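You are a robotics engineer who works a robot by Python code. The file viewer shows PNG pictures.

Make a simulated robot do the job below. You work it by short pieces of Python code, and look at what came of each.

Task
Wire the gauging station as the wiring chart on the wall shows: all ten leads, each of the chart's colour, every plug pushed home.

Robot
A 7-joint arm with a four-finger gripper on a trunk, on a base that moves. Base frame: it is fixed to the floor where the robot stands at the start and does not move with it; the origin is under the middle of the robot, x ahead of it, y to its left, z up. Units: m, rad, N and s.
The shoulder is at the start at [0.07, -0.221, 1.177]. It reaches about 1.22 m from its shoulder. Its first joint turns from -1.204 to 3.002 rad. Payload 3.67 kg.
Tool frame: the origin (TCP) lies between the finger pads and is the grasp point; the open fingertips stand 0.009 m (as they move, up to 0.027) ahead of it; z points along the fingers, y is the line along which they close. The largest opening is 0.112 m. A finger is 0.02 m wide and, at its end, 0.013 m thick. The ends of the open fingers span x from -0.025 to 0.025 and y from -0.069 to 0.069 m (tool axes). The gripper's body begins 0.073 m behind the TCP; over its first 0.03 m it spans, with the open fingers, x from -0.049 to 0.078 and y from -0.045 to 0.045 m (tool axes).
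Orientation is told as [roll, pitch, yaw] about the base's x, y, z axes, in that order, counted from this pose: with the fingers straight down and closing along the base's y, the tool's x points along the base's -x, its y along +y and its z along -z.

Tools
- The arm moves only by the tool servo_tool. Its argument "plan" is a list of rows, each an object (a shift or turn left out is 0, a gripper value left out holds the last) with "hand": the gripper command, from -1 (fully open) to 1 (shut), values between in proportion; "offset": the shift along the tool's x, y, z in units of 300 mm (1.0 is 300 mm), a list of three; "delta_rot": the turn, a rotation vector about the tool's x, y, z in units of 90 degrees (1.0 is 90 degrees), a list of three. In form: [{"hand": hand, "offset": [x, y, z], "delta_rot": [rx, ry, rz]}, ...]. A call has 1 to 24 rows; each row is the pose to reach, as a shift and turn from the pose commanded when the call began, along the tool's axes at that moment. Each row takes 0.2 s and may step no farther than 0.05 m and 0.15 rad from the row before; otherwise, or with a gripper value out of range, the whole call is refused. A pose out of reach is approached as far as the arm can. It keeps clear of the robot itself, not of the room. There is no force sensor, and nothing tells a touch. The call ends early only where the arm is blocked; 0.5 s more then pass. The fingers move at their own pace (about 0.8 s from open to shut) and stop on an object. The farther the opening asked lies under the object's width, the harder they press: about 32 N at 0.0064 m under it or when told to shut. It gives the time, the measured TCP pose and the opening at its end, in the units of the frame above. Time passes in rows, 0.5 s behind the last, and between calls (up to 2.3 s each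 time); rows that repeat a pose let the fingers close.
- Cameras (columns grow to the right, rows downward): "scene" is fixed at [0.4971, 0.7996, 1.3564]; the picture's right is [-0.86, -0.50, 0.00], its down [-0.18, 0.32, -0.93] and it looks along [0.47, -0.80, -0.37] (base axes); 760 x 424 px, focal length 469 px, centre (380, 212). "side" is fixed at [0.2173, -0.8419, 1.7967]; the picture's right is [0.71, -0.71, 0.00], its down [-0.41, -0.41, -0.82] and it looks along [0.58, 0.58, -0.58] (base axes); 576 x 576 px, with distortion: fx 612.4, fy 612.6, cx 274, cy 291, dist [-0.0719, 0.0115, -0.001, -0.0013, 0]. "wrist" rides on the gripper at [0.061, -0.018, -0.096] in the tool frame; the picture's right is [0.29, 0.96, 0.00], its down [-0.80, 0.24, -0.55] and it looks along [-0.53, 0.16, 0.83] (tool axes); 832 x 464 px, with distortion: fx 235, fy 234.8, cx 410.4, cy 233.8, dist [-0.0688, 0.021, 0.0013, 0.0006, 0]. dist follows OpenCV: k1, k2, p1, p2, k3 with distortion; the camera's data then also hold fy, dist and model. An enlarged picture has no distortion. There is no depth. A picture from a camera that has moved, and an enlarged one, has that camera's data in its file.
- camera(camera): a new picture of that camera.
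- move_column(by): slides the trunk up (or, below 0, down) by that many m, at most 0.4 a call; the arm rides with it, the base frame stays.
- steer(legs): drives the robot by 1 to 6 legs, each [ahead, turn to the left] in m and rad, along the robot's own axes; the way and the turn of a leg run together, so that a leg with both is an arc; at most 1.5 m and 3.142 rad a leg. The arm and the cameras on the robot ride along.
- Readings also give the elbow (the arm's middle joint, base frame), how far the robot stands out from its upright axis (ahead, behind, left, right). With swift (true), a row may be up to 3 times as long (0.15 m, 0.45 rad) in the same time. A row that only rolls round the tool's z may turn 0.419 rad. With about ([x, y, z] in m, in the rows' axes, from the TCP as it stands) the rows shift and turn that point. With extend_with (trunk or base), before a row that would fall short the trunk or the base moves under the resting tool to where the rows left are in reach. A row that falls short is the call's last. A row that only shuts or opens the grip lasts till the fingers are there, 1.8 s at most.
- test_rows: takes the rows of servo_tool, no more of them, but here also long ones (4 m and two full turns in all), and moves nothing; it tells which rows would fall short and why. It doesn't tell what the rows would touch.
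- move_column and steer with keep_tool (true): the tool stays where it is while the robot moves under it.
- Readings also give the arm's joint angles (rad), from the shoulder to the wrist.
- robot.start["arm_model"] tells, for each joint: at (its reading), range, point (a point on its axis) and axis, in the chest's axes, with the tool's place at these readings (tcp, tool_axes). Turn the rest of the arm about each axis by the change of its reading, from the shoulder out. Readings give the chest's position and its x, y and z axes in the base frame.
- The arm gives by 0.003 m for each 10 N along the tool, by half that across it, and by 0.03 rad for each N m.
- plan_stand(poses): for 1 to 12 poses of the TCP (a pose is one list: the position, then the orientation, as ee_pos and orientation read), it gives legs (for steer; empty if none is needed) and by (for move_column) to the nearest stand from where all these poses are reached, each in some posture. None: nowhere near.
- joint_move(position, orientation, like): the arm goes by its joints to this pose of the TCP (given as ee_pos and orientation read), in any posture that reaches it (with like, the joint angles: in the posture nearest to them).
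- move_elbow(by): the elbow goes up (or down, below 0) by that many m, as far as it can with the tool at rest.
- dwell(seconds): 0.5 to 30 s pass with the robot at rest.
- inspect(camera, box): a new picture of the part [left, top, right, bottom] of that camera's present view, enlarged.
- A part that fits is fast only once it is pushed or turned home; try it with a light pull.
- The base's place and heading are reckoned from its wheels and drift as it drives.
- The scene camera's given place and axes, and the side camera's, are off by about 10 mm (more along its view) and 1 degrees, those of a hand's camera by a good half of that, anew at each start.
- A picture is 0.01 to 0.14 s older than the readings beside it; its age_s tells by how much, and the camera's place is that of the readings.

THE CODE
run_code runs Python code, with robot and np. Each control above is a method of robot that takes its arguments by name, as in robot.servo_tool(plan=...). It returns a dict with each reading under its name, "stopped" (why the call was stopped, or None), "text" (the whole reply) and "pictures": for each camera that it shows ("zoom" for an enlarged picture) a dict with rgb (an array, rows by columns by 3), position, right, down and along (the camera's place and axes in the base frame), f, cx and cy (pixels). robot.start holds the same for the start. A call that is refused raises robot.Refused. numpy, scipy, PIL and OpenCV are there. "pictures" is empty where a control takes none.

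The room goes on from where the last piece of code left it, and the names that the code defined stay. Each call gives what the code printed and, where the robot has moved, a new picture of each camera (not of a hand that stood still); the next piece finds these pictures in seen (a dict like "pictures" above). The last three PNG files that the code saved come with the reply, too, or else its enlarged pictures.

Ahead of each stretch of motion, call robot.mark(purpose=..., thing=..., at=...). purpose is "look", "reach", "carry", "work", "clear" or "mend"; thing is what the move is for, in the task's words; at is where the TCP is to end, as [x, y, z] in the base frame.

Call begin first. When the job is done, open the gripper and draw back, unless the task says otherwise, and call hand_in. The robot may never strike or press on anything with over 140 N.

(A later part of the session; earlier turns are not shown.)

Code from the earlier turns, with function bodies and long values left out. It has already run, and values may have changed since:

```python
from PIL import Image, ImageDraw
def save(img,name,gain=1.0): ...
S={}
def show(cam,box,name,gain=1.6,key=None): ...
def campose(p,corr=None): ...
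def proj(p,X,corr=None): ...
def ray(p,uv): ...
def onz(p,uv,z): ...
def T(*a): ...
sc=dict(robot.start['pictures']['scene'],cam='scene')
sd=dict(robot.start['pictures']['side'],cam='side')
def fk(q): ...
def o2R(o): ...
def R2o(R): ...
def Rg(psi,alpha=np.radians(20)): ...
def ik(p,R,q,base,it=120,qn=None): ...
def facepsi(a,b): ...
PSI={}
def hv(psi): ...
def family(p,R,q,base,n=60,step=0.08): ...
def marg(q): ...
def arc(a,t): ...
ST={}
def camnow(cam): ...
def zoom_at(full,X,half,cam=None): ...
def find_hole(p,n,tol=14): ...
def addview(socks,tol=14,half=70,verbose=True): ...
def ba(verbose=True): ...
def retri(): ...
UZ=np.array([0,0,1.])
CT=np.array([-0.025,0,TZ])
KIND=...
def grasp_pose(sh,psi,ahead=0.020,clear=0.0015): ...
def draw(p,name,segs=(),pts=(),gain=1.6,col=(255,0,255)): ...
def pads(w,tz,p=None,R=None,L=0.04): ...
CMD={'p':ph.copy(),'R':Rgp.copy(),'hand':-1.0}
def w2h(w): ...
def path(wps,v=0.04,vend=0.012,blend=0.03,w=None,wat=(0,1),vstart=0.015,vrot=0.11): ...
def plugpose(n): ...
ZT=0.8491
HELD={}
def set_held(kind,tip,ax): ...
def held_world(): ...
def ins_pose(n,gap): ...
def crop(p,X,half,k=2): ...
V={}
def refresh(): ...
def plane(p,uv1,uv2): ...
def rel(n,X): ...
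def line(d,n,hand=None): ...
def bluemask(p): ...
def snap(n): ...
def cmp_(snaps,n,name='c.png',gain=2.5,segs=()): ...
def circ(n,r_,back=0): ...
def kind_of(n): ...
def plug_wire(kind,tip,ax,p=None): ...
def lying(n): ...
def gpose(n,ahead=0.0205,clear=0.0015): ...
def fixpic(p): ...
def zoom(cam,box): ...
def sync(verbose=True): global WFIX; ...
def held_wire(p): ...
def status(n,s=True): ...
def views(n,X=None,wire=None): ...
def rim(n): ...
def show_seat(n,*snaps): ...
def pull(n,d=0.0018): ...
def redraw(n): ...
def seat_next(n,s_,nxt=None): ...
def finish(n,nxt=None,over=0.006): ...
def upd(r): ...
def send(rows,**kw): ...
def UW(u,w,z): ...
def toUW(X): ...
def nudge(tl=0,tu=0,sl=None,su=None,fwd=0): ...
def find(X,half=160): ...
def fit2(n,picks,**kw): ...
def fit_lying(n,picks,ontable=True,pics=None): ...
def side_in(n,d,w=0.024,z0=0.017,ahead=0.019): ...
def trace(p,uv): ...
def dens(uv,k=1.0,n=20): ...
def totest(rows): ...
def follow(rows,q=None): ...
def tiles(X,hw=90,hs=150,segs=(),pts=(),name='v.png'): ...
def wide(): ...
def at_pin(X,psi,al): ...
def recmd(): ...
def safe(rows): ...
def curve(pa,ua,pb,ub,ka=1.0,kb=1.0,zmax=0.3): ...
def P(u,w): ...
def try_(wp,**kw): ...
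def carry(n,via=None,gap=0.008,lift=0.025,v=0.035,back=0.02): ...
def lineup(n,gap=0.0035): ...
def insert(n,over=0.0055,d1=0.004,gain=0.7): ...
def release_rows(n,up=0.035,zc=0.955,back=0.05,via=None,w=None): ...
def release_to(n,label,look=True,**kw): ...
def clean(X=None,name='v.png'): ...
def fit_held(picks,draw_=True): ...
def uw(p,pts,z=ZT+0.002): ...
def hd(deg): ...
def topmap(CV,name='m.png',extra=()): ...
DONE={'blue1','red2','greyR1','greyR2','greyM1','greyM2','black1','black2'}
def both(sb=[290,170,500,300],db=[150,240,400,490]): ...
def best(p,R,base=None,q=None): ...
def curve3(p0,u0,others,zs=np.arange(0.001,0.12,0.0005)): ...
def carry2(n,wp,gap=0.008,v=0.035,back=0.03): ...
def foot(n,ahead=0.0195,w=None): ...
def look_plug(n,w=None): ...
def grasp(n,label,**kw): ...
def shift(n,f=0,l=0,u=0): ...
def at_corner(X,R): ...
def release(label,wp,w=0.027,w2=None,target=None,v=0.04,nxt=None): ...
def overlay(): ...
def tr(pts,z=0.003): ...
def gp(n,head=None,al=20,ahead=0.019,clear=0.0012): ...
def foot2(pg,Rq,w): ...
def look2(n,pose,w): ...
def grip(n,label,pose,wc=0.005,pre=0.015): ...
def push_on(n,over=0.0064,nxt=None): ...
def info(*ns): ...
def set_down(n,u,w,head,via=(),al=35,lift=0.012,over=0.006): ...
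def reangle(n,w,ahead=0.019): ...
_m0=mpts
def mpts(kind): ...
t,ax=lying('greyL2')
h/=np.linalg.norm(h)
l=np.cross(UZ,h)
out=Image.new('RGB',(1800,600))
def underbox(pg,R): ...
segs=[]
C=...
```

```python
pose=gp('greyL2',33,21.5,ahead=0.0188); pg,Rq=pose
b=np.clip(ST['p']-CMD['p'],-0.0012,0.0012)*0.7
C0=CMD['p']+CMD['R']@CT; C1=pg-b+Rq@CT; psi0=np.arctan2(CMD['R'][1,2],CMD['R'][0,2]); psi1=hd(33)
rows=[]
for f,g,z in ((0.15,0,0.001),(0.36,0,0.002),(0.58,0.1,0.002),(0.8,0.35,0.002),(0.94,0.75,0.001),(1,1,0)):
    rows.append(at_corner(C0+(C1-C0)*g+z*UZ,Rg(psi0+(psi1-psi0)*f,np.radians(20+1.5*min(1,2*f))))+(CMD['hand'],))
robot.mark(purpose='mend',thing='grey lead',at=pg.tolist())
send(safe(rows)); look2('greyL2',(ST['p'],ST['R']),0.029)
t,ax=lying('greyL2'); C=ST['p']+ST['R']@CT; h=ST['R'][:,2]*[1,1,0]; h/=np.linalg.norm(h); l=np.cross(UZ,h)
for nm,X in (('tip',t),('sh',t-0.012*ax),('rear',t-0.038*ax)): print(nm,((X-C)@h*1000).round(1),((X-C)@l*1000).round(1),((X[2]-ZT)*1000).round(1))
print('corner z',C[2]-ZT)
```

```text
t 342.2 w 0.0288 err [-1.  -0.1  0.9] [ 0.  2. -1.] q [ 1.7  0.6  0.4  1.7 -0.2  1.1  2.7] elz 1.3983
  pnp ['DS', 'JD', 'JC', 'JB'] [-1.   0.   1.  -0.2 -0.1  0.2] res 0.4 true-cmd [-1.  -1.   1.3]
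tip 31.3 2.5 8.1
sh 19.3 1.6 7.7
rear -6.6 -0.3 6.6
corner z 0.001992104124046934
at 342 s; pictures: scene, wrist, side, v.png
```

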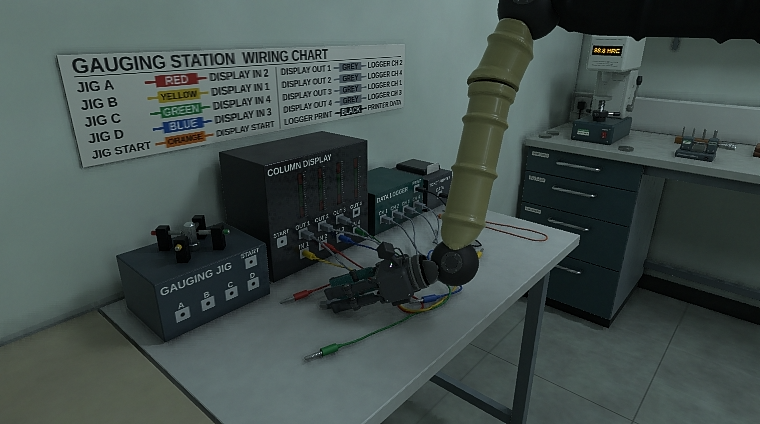

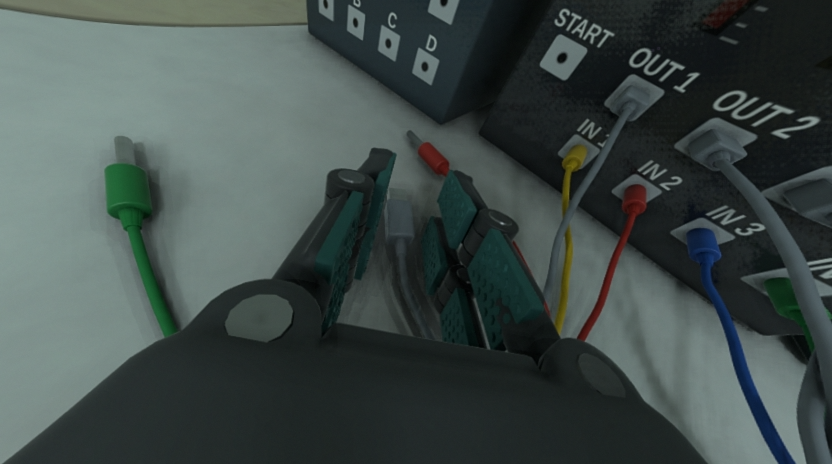

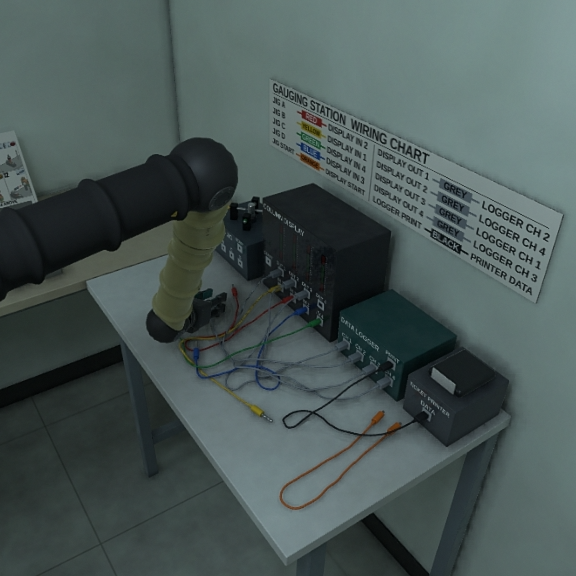

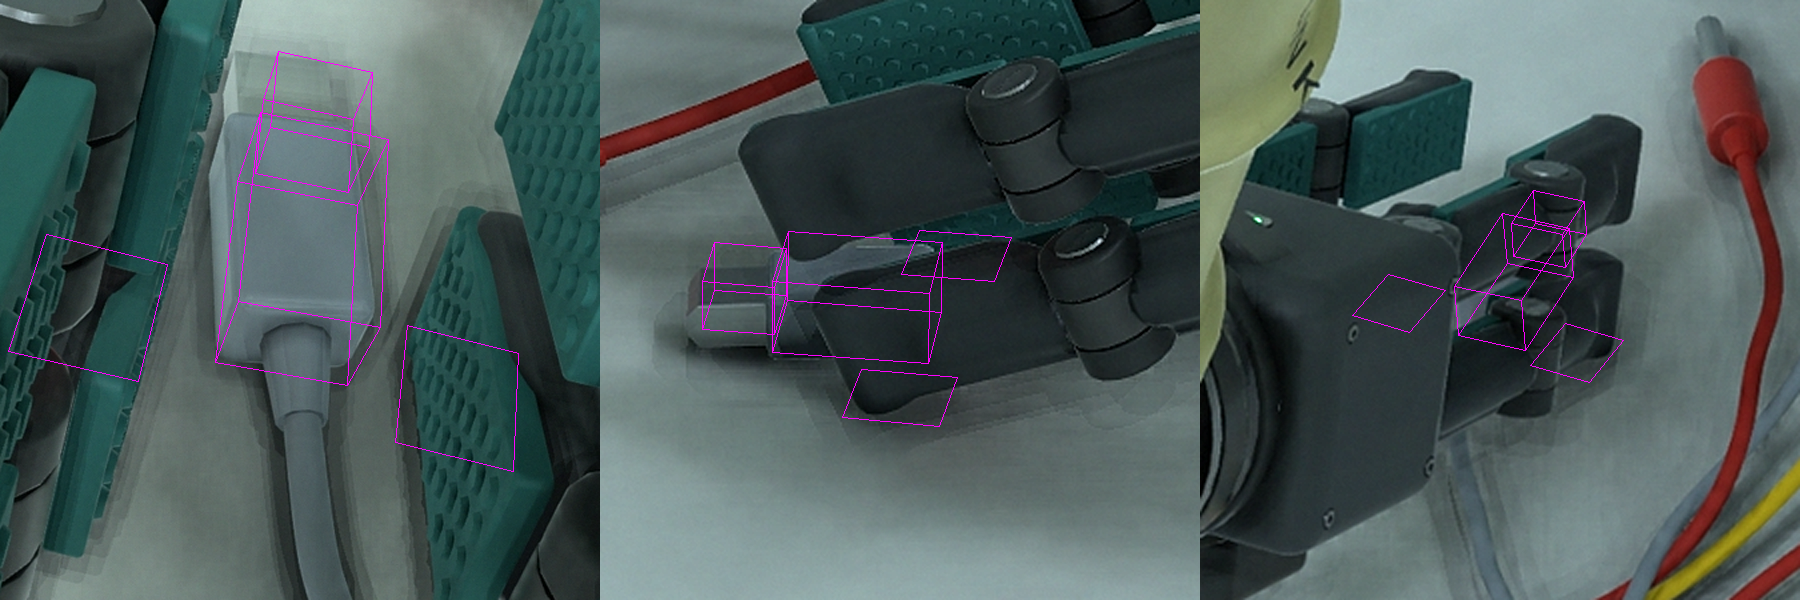

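```python
fit_lying('greyL2',[('w','tl',238,50),('w','tr',345,57),('w','ftl',229,115),('w','ftr',357,122),('w','rtl',246,293),('w','rtr',374,304),('w','e',305,420),('s','tl',690,308),('s','tr',694,270)])
info('greyL2'); t,ax=lying('greyL2')
for nm,X in (('tip',t),('sh',t-0.012*ax),('rear',t-0.038*ax)): print(nm,((X-C)@h*1000).round(1),((X-C)@l*1000).round(1),((X[2]-ZT)*1000).round(1))
look2('greyL2',(ST['p'],ST['R']),0.029)
```

```text
greyL2 tip [1.0041 0.1729 0.8553] uw [0.353  0.1377] yaw,pitch [34.1 -0.2] max res 2.8 zc 0.0063
greyL2 [0.353  0.1377] [0.3182 0.173 ] 45.0
tip 33.0 7.3 6.2
sh 21.2 4.9 6.3
rear -4.3 -0.3 6.4
  pnp ['DS', 'JD', 'JC', 'JB'] [-1.   0.   1.  -0.2 -0.1  0.2] res 0.4 true-cmd [-1.  -1.   1.3]
at 342 s; pictures: v.png
```

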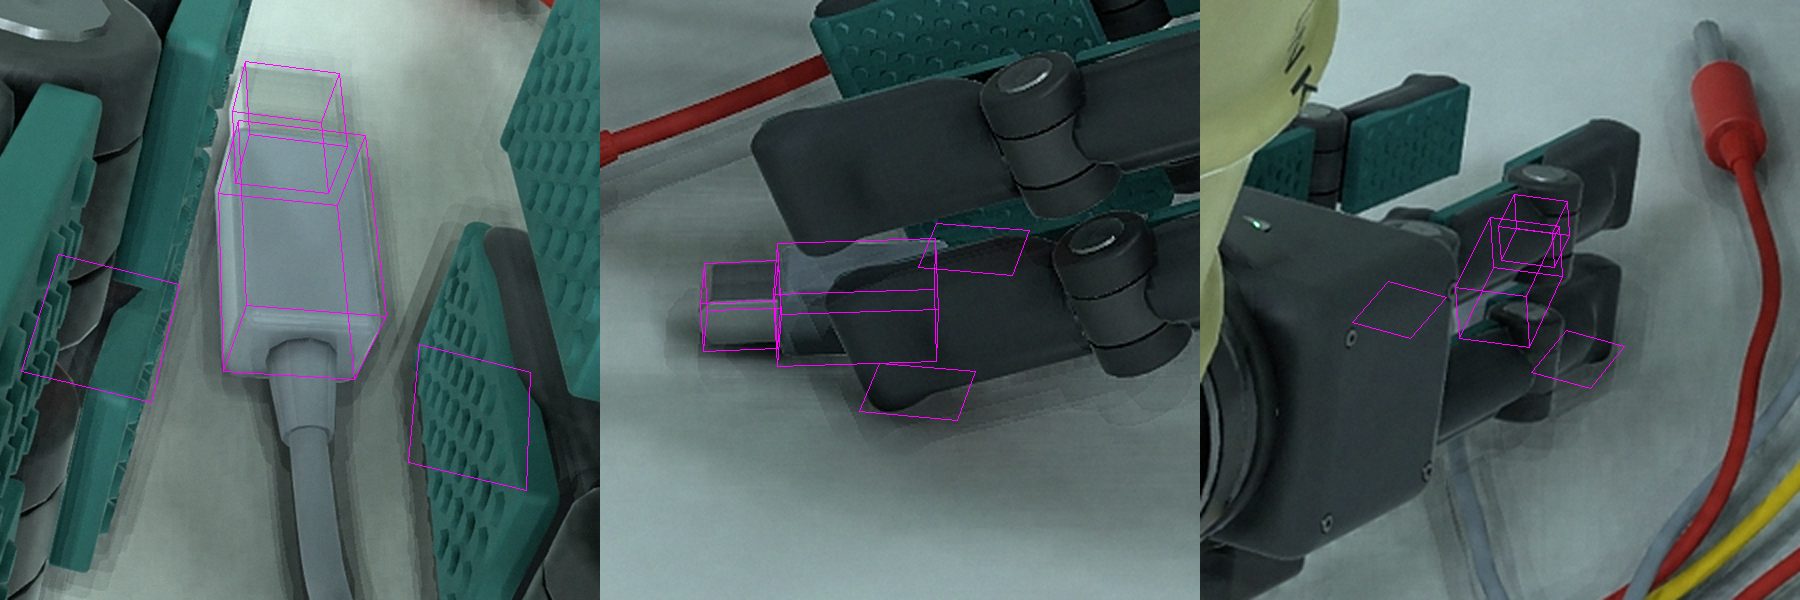

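```python
pg,Rq=gp('greyL2',37,21.5,ahead=0.0186)
b=np.clip(ST['p']-CMD['p'],-0.0014,0.0014)*0.85
robot.mark(purpose='mend',thing='grey lead',at=pg.tolist())
send([(pg-b,Rq,CMD['hand']),(pg-b,Rq,CMD['hand']),(pg-b,Rq,w2h(0.005))]); sync()
t,ax=lying('greyL2'); c=t-0.030*ax; h=ST['R'][:,2]*[1,1,0]; h/=np.linalg.norm(h); a2=h*np.sqrt(1-ax[2]**2)+ax[2]*UZ
set_held('grey',c+0.030*a2,a2); print(HELD); overlay()
```

```text
t 343.5 w 0.0161 err [-0.1 -0.4  1.1] [ 3. -5. -0.] q [ 1.7  0.6  0.4  1.7 -0.3  1.   2.7] elz 1.396
  pnp ['DS', 'JD', 'JC', 'JB'] [-1.2 -0.1  1.7 -0.4 -0.1  0.2] res 0.7 true-cmd [-0.3 -2.2  1.7]
{'kind': 'grey', 'tip': array([-0.0099,  0.    ,  0.0533]), 'ax': array([0.3591, 0.    , 0.9333]), 'label': 'grey lead'}
  pnp ['DS', 'JD', 'JC', 'JB'] [-1.2 -0.   1.8 -0.4 -0.1  0.2] res 0.6 true-cmd [-0.2 -2.2  1.7]
at 344 s; pictures: scene, wrist, side, v.png
```

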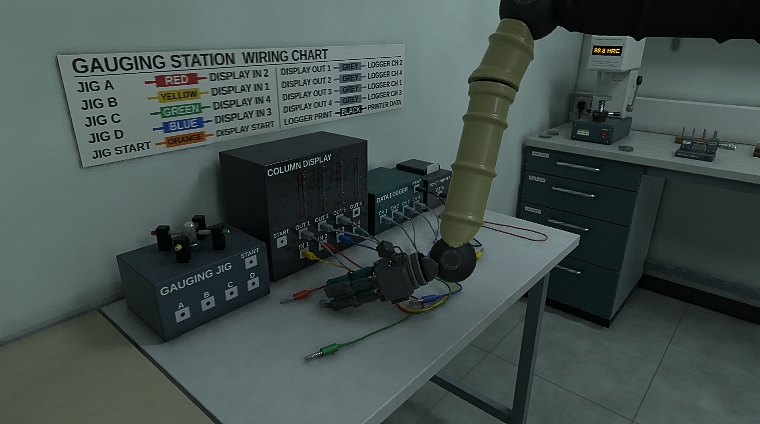

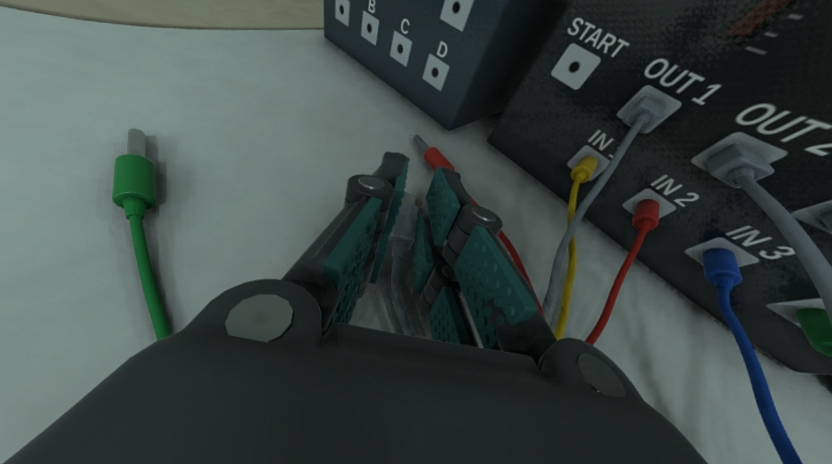

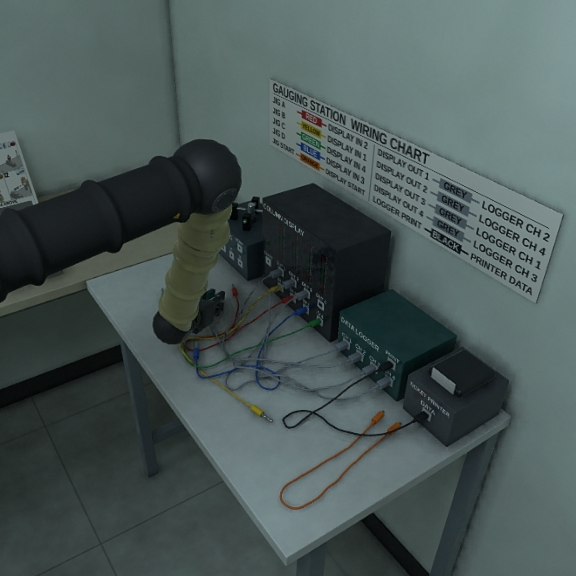

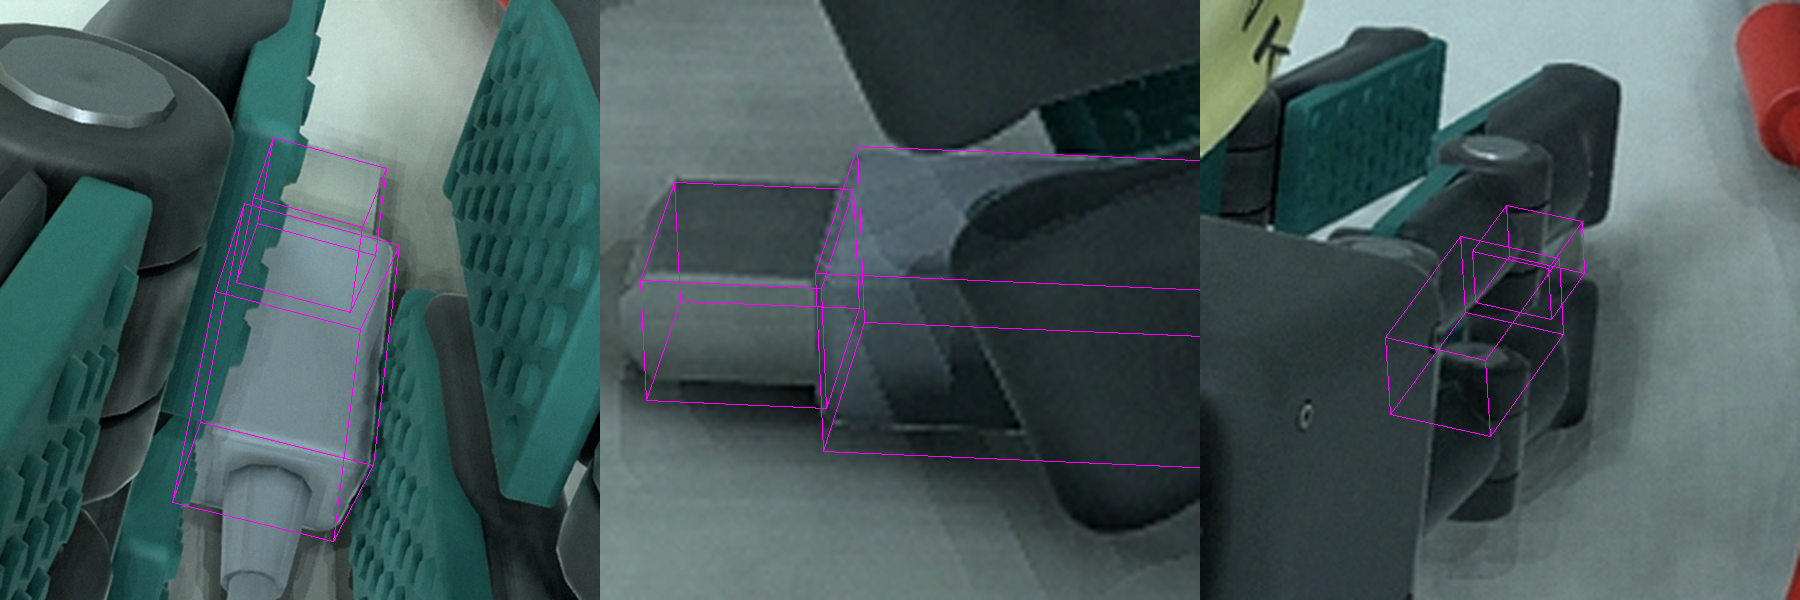

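```python
print(S['O4'][2]-ZT,S['I4'][2]-ZT)
def tip_pose(u,w,z,head,al=None):
    al=np.arcsin(HELD['ax'][0]) if al is None else np.radians(al); R=Rg(hd(head),al); return UW(u,w,ZT+z)-R@HELD['tip'],R
zO=S['O4'][2]-ZT
wp=[(CMD['p']+0.03*UZ,CMD['R']),tip_pose(0.305,0.125,0.11,28),tip_pose(0.21,0.105,0.15,10),tip_pose(0.12,0.075,zO+0.03,0)]
pi_,Ri=ins_pose('O4',0.008)
try_(wp+[(pi_-0.03*hv(PSI['O4']),Ri),(pi_,Ri)],v=0.035,vend=0.005,blend=0.02)
carry2('O4',wp)
both()
```

```text
0.0906457295561881 0.04276841922518282
16 (array([1.9 , 0.84, 0.27, 1.72, 0.21, 1.16, 2.59]), array([0.32, 0.  , 1.41]), np.float64(0.0001)) every row is in reach
t 347.6 w 0.0161 err [0.2 0.6 1. ] [-1.  4. -2.] q [1.9 0.8 0.3 1.7 0.2 1.2 2.6] elz 1.4617
  pnp ['DS'] [-1.2  1.6  0.3  0.2  0.   0.3] res 0.1 true-cmd [-1.7 -0.5  1.5]
  tip in,left,up mm [-9.6 -0.9  1.4] axis left,up deg [ 0.  -0.1] lag [-1.6 -0.9  1.5]
at 348 s; pictures: scene, wrist, side, v.png, a.png, b.png
```

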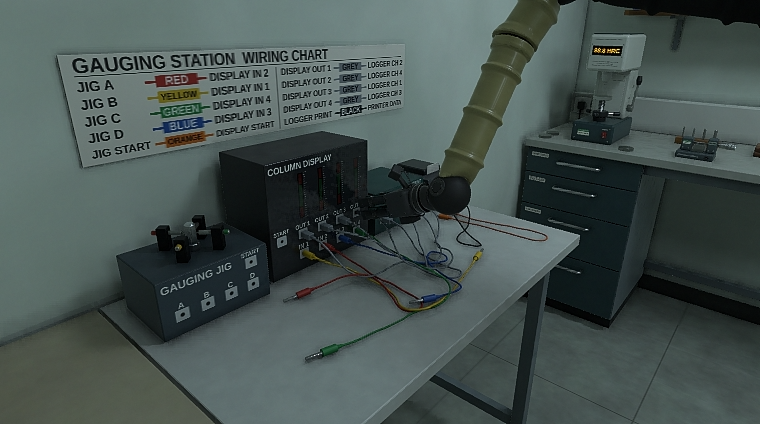

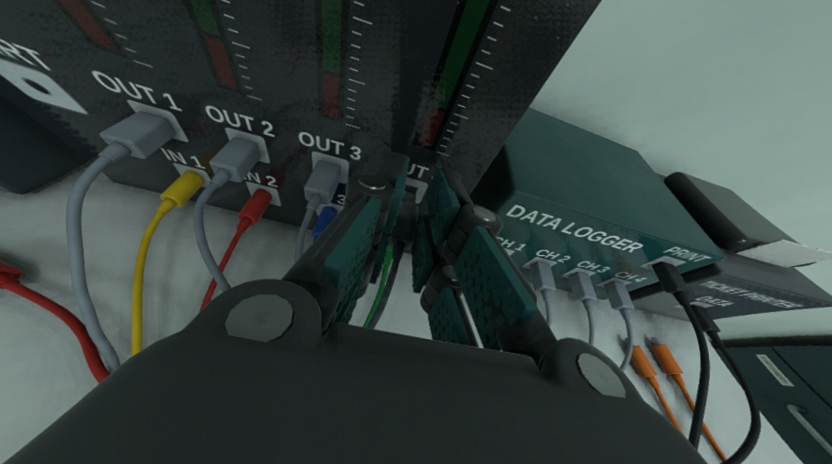

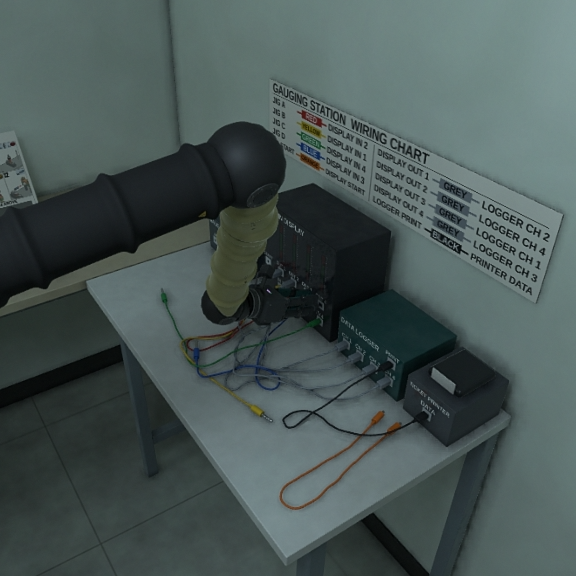

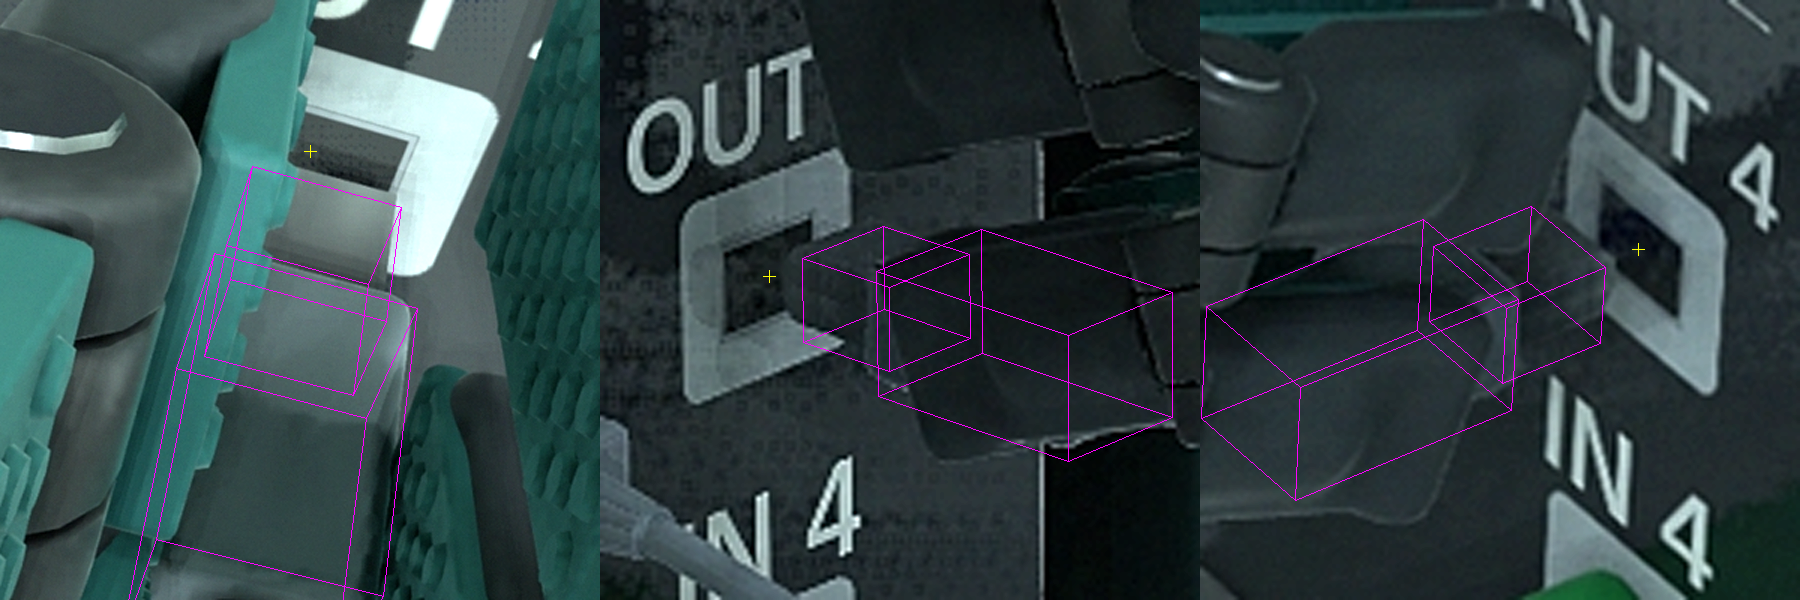

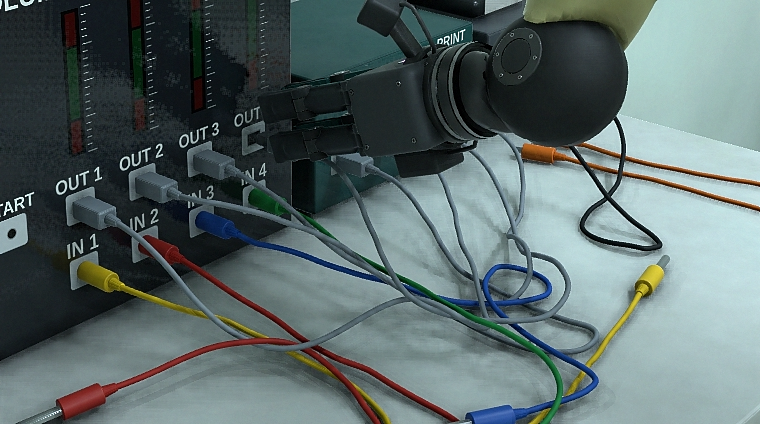

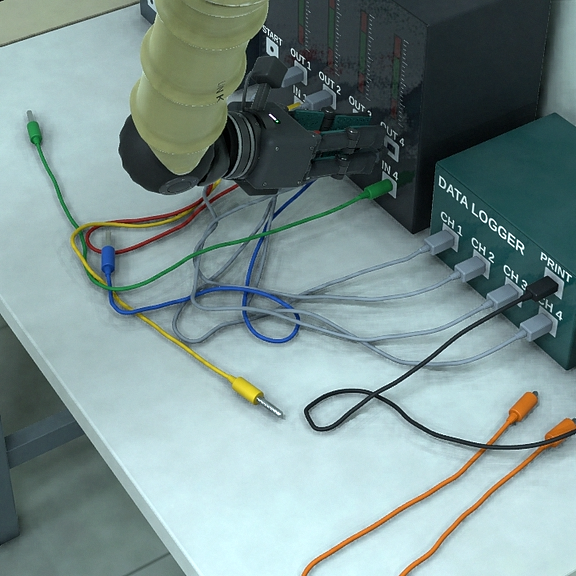

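```python
def hole(n,a=0.0064,b=0.005):
    h=hv(PSI[n]); l=np.cross(UZ,h)
    if n[0] in 'OC': return [[S[n]+i*a*l+j*b*UZ for i,j in((1,1),(1,-1),(-1,-1),(-1,1),(1,1))],[S[n]+i*0.012*l+j*0.012*UZ for i,j in((1,1),(1,-1),(-1,-1),(-1,1),(1,1))]]
    return [circ(n,0.0036),[S[n]+i*0.012*l+j*0.012*UZ for i,j in((1,1),(1,-1),(-1,-1),(-1,1),(1,1))]]
out=Image.new('RGB',(1800,600))
for i,k in enumerate('wsd'): out.paste(draw(V[k],None,segs=hole('O4'),gain=1.6 if k=='w' else 2.6),(600*i,0))
out.save('v.png')
```

```text
at 348 s; pictures: v.png
```

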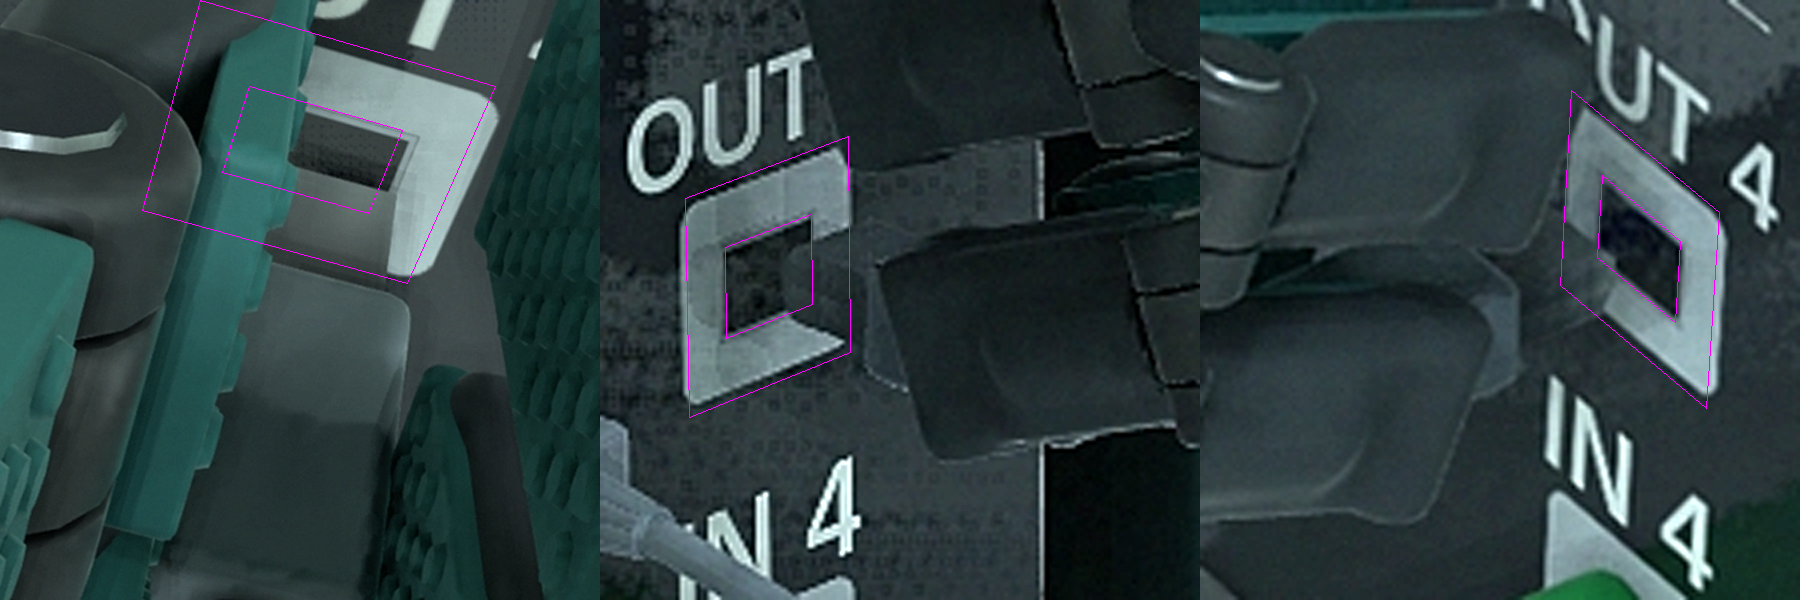

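```python
hole_wire=hole
import linecache, ast
srcs=[(k,''.join(v[2])) for k,v in linecache.cache.items() if len(v)>2 and 'def hole(p' in ''.join(v[2]) and 'srcs=[' not in ''.join(v[2])]
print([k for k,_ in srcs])
for k,s in srcs:
    for nd in ast.parse(s).body:
        if isinstance(nd,ast.FunctionDef) and nd.name=='hole': last=ast.get_source_segment(s,nd); print(k); print(last)
```

```text
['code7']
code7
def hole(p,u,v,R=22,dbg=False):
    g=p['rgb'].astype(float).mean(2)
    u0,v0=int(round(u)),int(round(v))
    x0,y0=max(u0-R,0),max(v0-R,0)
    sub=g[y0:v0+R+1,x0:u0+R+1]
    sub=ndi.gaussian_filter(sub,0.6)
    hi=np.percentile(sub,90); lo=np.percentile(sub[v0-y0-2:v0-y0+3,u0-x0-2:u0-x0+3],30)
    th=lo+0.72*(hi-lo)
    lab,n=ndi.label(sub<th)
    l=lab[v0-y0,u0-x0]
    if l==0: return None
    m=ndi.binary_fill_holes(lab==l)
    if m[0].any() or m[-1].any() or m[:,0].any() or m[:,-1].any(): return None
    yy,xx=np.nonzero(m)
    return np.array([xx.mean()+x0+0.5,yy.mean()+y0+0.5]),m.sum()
at 348 s; pictures: none, as the robot has not moved
```

```python
exec(last)
nudge(tl=1.0); status('O4',False)
lineup('O4',0.0035)
out=Image.new('RGB',(1800,600))
for i,k in enumerate('wsd'): out.paste(draw(V[k],None,segs=hole_wire('O4')+held_wire(V[k]),gain=1.6 if k=='w' else 2.8),(600*i,0))
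out.save('v.png')
```

```text
tip in,left,up mm [-9.6  0.1  1.4] axis left,up deg [ 0.  -0.1] lag [-1.6 -0.9  1.5]
t 348.4 w 0.0161 err [ 1.1 -1.   0.9] [-1.  4. -0.] q [1.9 0.8 0.3 1.7 0.2 1.2 2.6] elz 1.4609
  pnp [] [0. 0. 0. 0. 0. 0.] res None true-cmd [-0.7 -1.   1.1]
  tip in,left,up mm [-2.4 -0.2 -0.4] axis left,up deg [ 0.1 -0.1] lag [-0.5 -1.1  1.1]
at 349 s; pictures: scene, wrist, side, v.png
```

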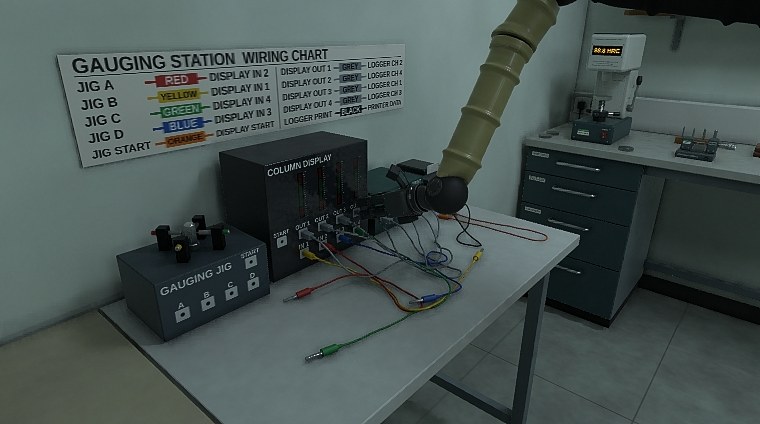

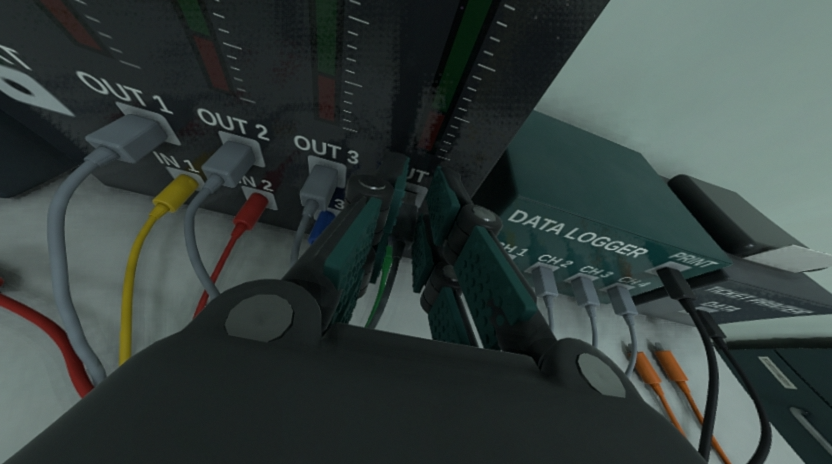

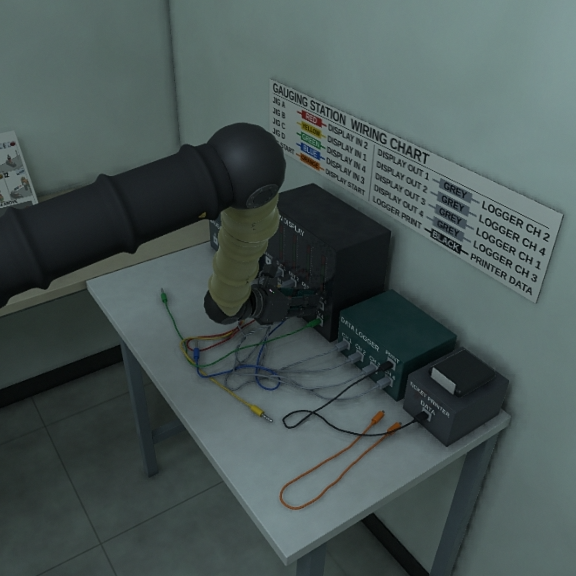

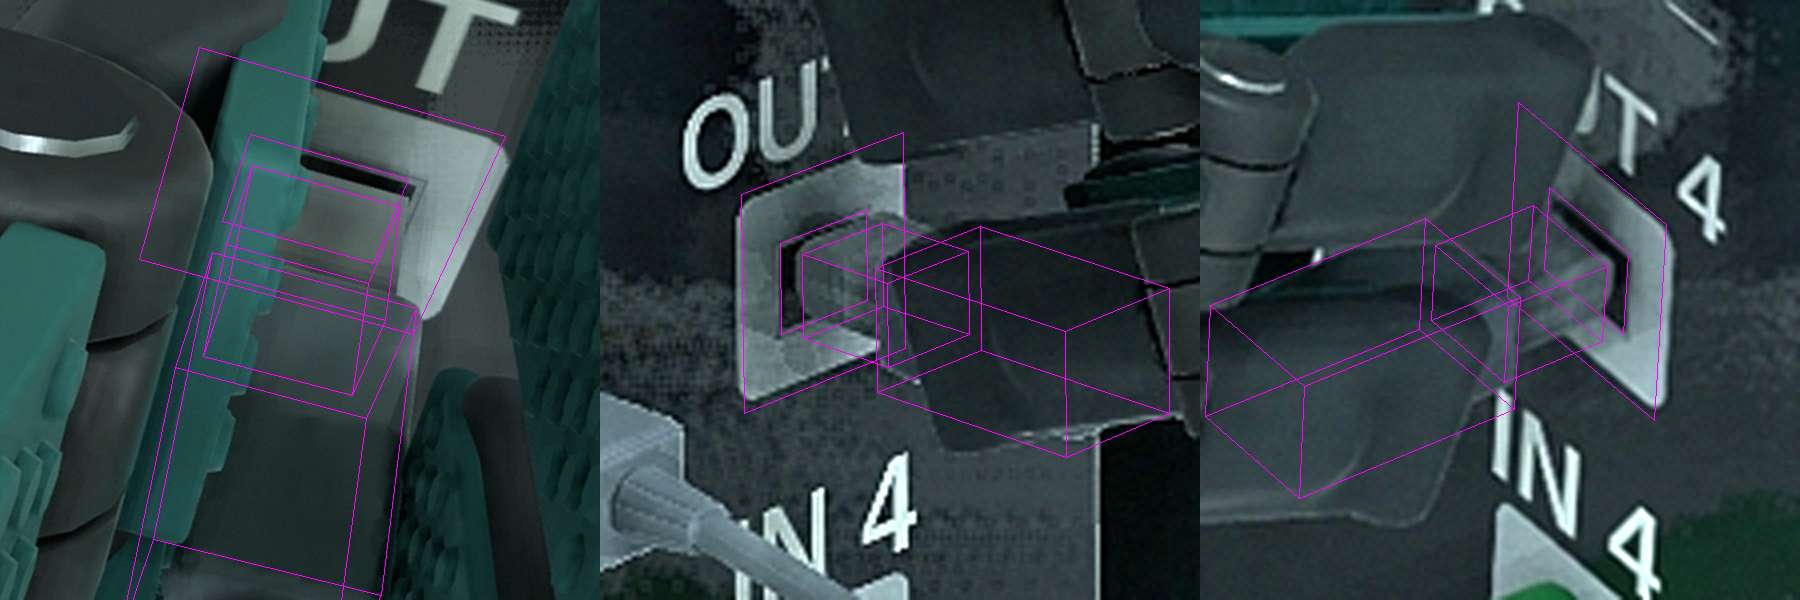

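```python
nudge(tl=0.3,tu=0.3,fwd=0.3); finish('O4',over=0.0062)
```

```text
t 349.5 w 0.0161 err [-0.6 -0.4 -0.3] [ 2. 12.  2.] q [1.9 0.8 0.3 1.7 0.2 1.1 2.6] elz 1.4609
  pnp [] [0. 0. 0. 0. 0. 0.] res None true-cmd [-1.6 -0.  -1.5]
  tip in,left,up mm [ 2.7  0.6 -2.6] axis left,up deg [ 0.1 -0.6] lag [-1.6 -0.3 -1.5]
t 350.5 w 0.0161 err [-5.7  0.6 -0.4] [ 1. 14. -0.] q [1.9 0.8 0.3 1.7 0.2 1.1 2.6] elz 1.4619
  pnp [] [0. 0. 0. 0. 0. 0.] res None true-cmd [-5.6  0.9 -0.2]
  tip in,left,up mm [12.7  0.7 -1.6] axis left,up deg [-0.  -0.9] lag [-5.7 -0.1 -0.2]
t 351.2 w 0.0161 err [ 1.7 -0.8 -0.8] [ 0.  9. -0.] q [1.9 0.8 0.3 1.7 0.2 1.1 2.6] elz 1.4572
  pnp [] [0. 0. 0. 0. 0. 0.] res None true-cmd [ 1.4 -0.7 -0.7]
  tip in,left,up mm [12.3  0.4 -1.7] axis left,up deg [ 0.  -0.5] lag [ 1.5 -0.4 -0.7]
at 351 s; pictures: scene, wrist, side, c.png
```

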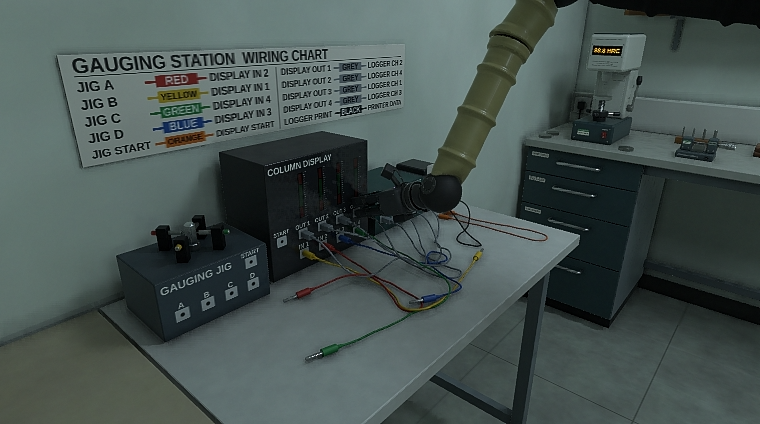

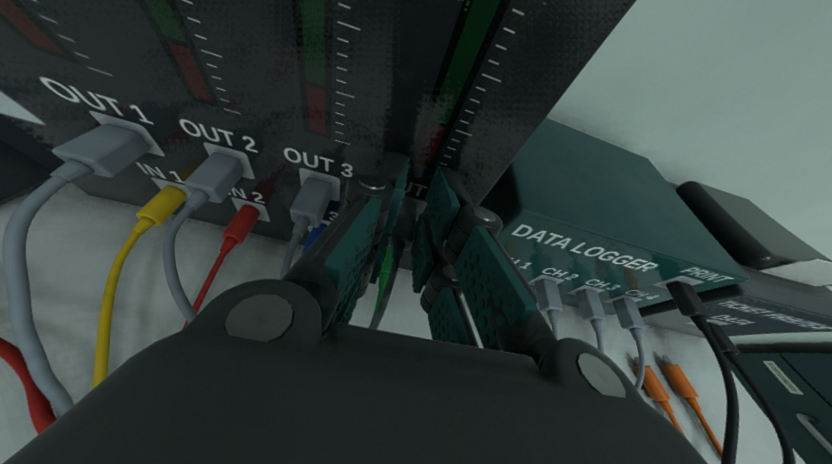

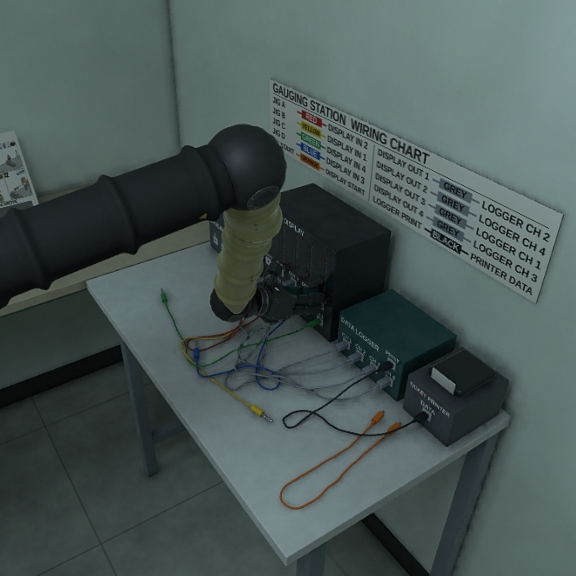

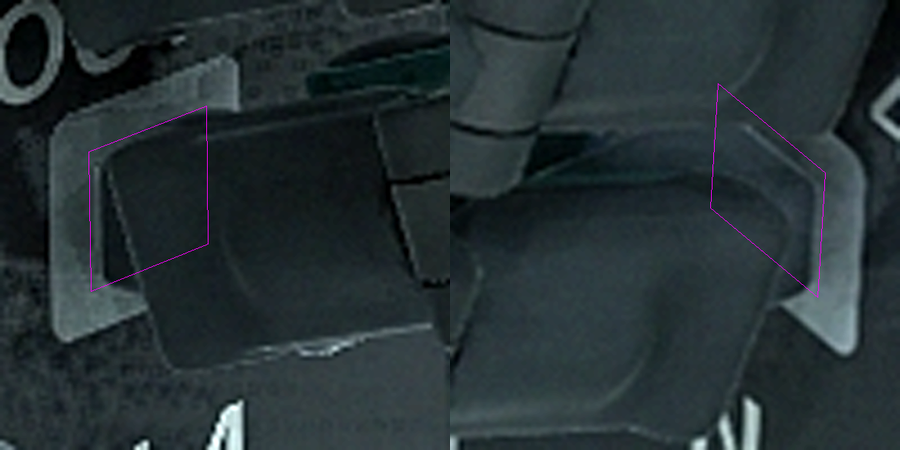

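```python
DONE.add('greyL2') if isinstance(DONE,set) else DONE.append('greyL2')
V['S']=zoom('scene',[380,235,490,320]); save(V['S']['rgb'],'a.png',1.9)
V['D']=zoom('side',[170,310,300,440]); save(V['D']['rgb'],'b.png',1.9)
t,ax=lying('blue2'); find(t-0.04*ax,150)
```

```text
at 351 s; pictures: a.png, b.png, c.png
```

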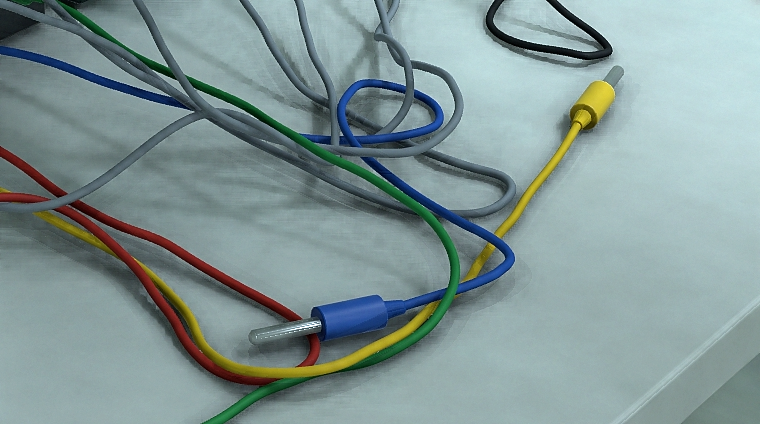

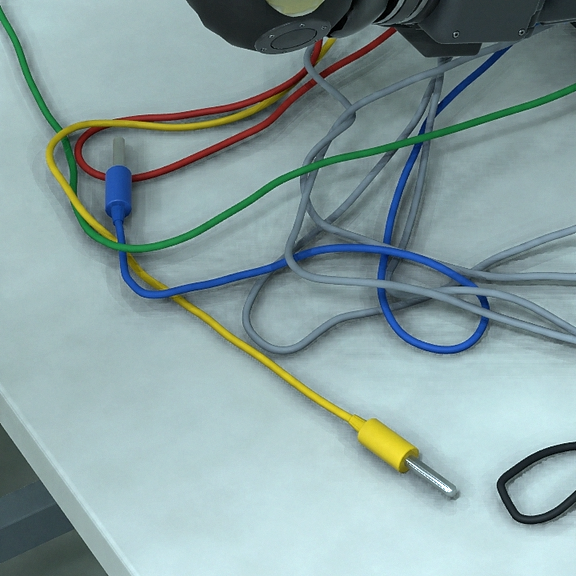

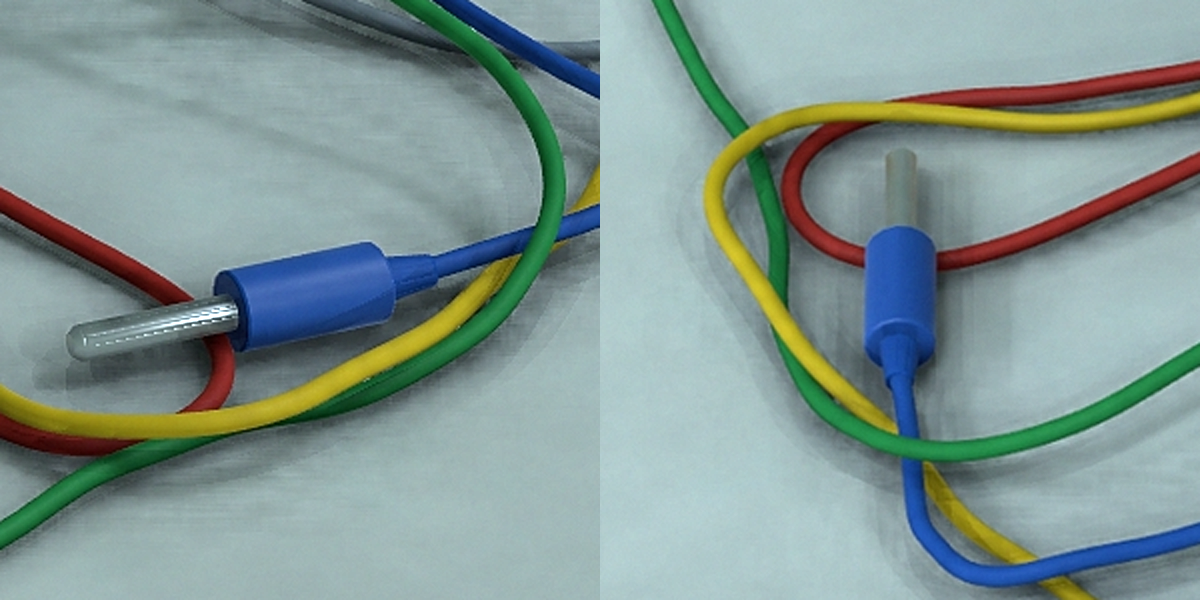

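```python
V['S']=zoom('scene',[275,230,425,315]); save(V['S']['rgb'],'a.png',1.9)
f=sync(); V['W']=zoom('wrist',[0,100,420,464]); save(V['W']['rgb'],'b.png',1.9)
t,ax=lying('red1'); X=t-0.03*ax
V['s']=crop(zoom_at(sc,X,64),X,150,2); V['d']=crop(zoom_at(sd,X,48),X,150,2)
out=Image.new('RGB',(1200,600))
for i,k in enumerate('sd'): out.paste(draw(V[k],None,segs=plug_wire('jack',t,ax,V[k]),gain=2),(600*i,0))
out.save('c.png'); info('red1')
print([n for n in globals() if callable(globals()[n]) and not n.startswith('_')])
```

```text
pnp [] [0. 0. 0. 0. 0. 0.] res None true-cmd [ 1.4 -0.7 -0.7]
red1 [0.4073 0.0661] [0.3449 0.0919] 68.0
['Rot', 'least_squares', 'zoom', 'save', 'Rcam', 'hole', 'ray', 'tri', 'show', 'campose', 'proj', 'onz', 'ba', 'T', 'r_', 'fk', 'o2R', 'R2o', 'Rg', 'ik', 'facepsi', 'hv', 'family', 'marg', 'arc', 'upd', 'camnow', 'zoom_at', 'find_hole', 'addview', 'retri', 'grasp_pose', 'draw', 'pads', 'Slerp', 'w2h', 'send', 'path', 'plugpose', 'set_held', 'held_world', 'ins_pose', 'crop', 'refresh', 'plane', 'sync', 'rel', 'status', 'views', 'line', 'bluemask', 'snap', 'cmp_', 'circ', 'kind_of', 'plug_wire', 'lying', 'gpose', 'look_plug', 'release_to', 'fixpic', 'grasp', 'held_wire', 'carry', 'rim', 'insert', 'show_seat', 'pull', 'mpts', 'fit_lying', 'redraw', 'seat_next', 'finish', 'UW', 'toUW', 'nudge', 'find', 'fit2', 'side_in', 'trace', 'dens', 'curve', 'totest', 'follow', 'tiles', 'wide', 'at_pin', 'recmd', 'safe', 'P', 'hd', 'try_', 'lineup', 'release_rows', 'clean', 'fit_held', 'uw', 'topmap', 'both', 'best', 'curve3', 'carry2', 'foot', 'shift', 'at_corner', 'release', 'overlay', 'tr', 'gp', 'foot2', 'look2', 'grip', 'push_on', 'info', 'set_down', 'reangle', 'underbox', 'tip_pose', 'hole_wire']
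at 351 s; pictures: a.png, b.png, c.png
```

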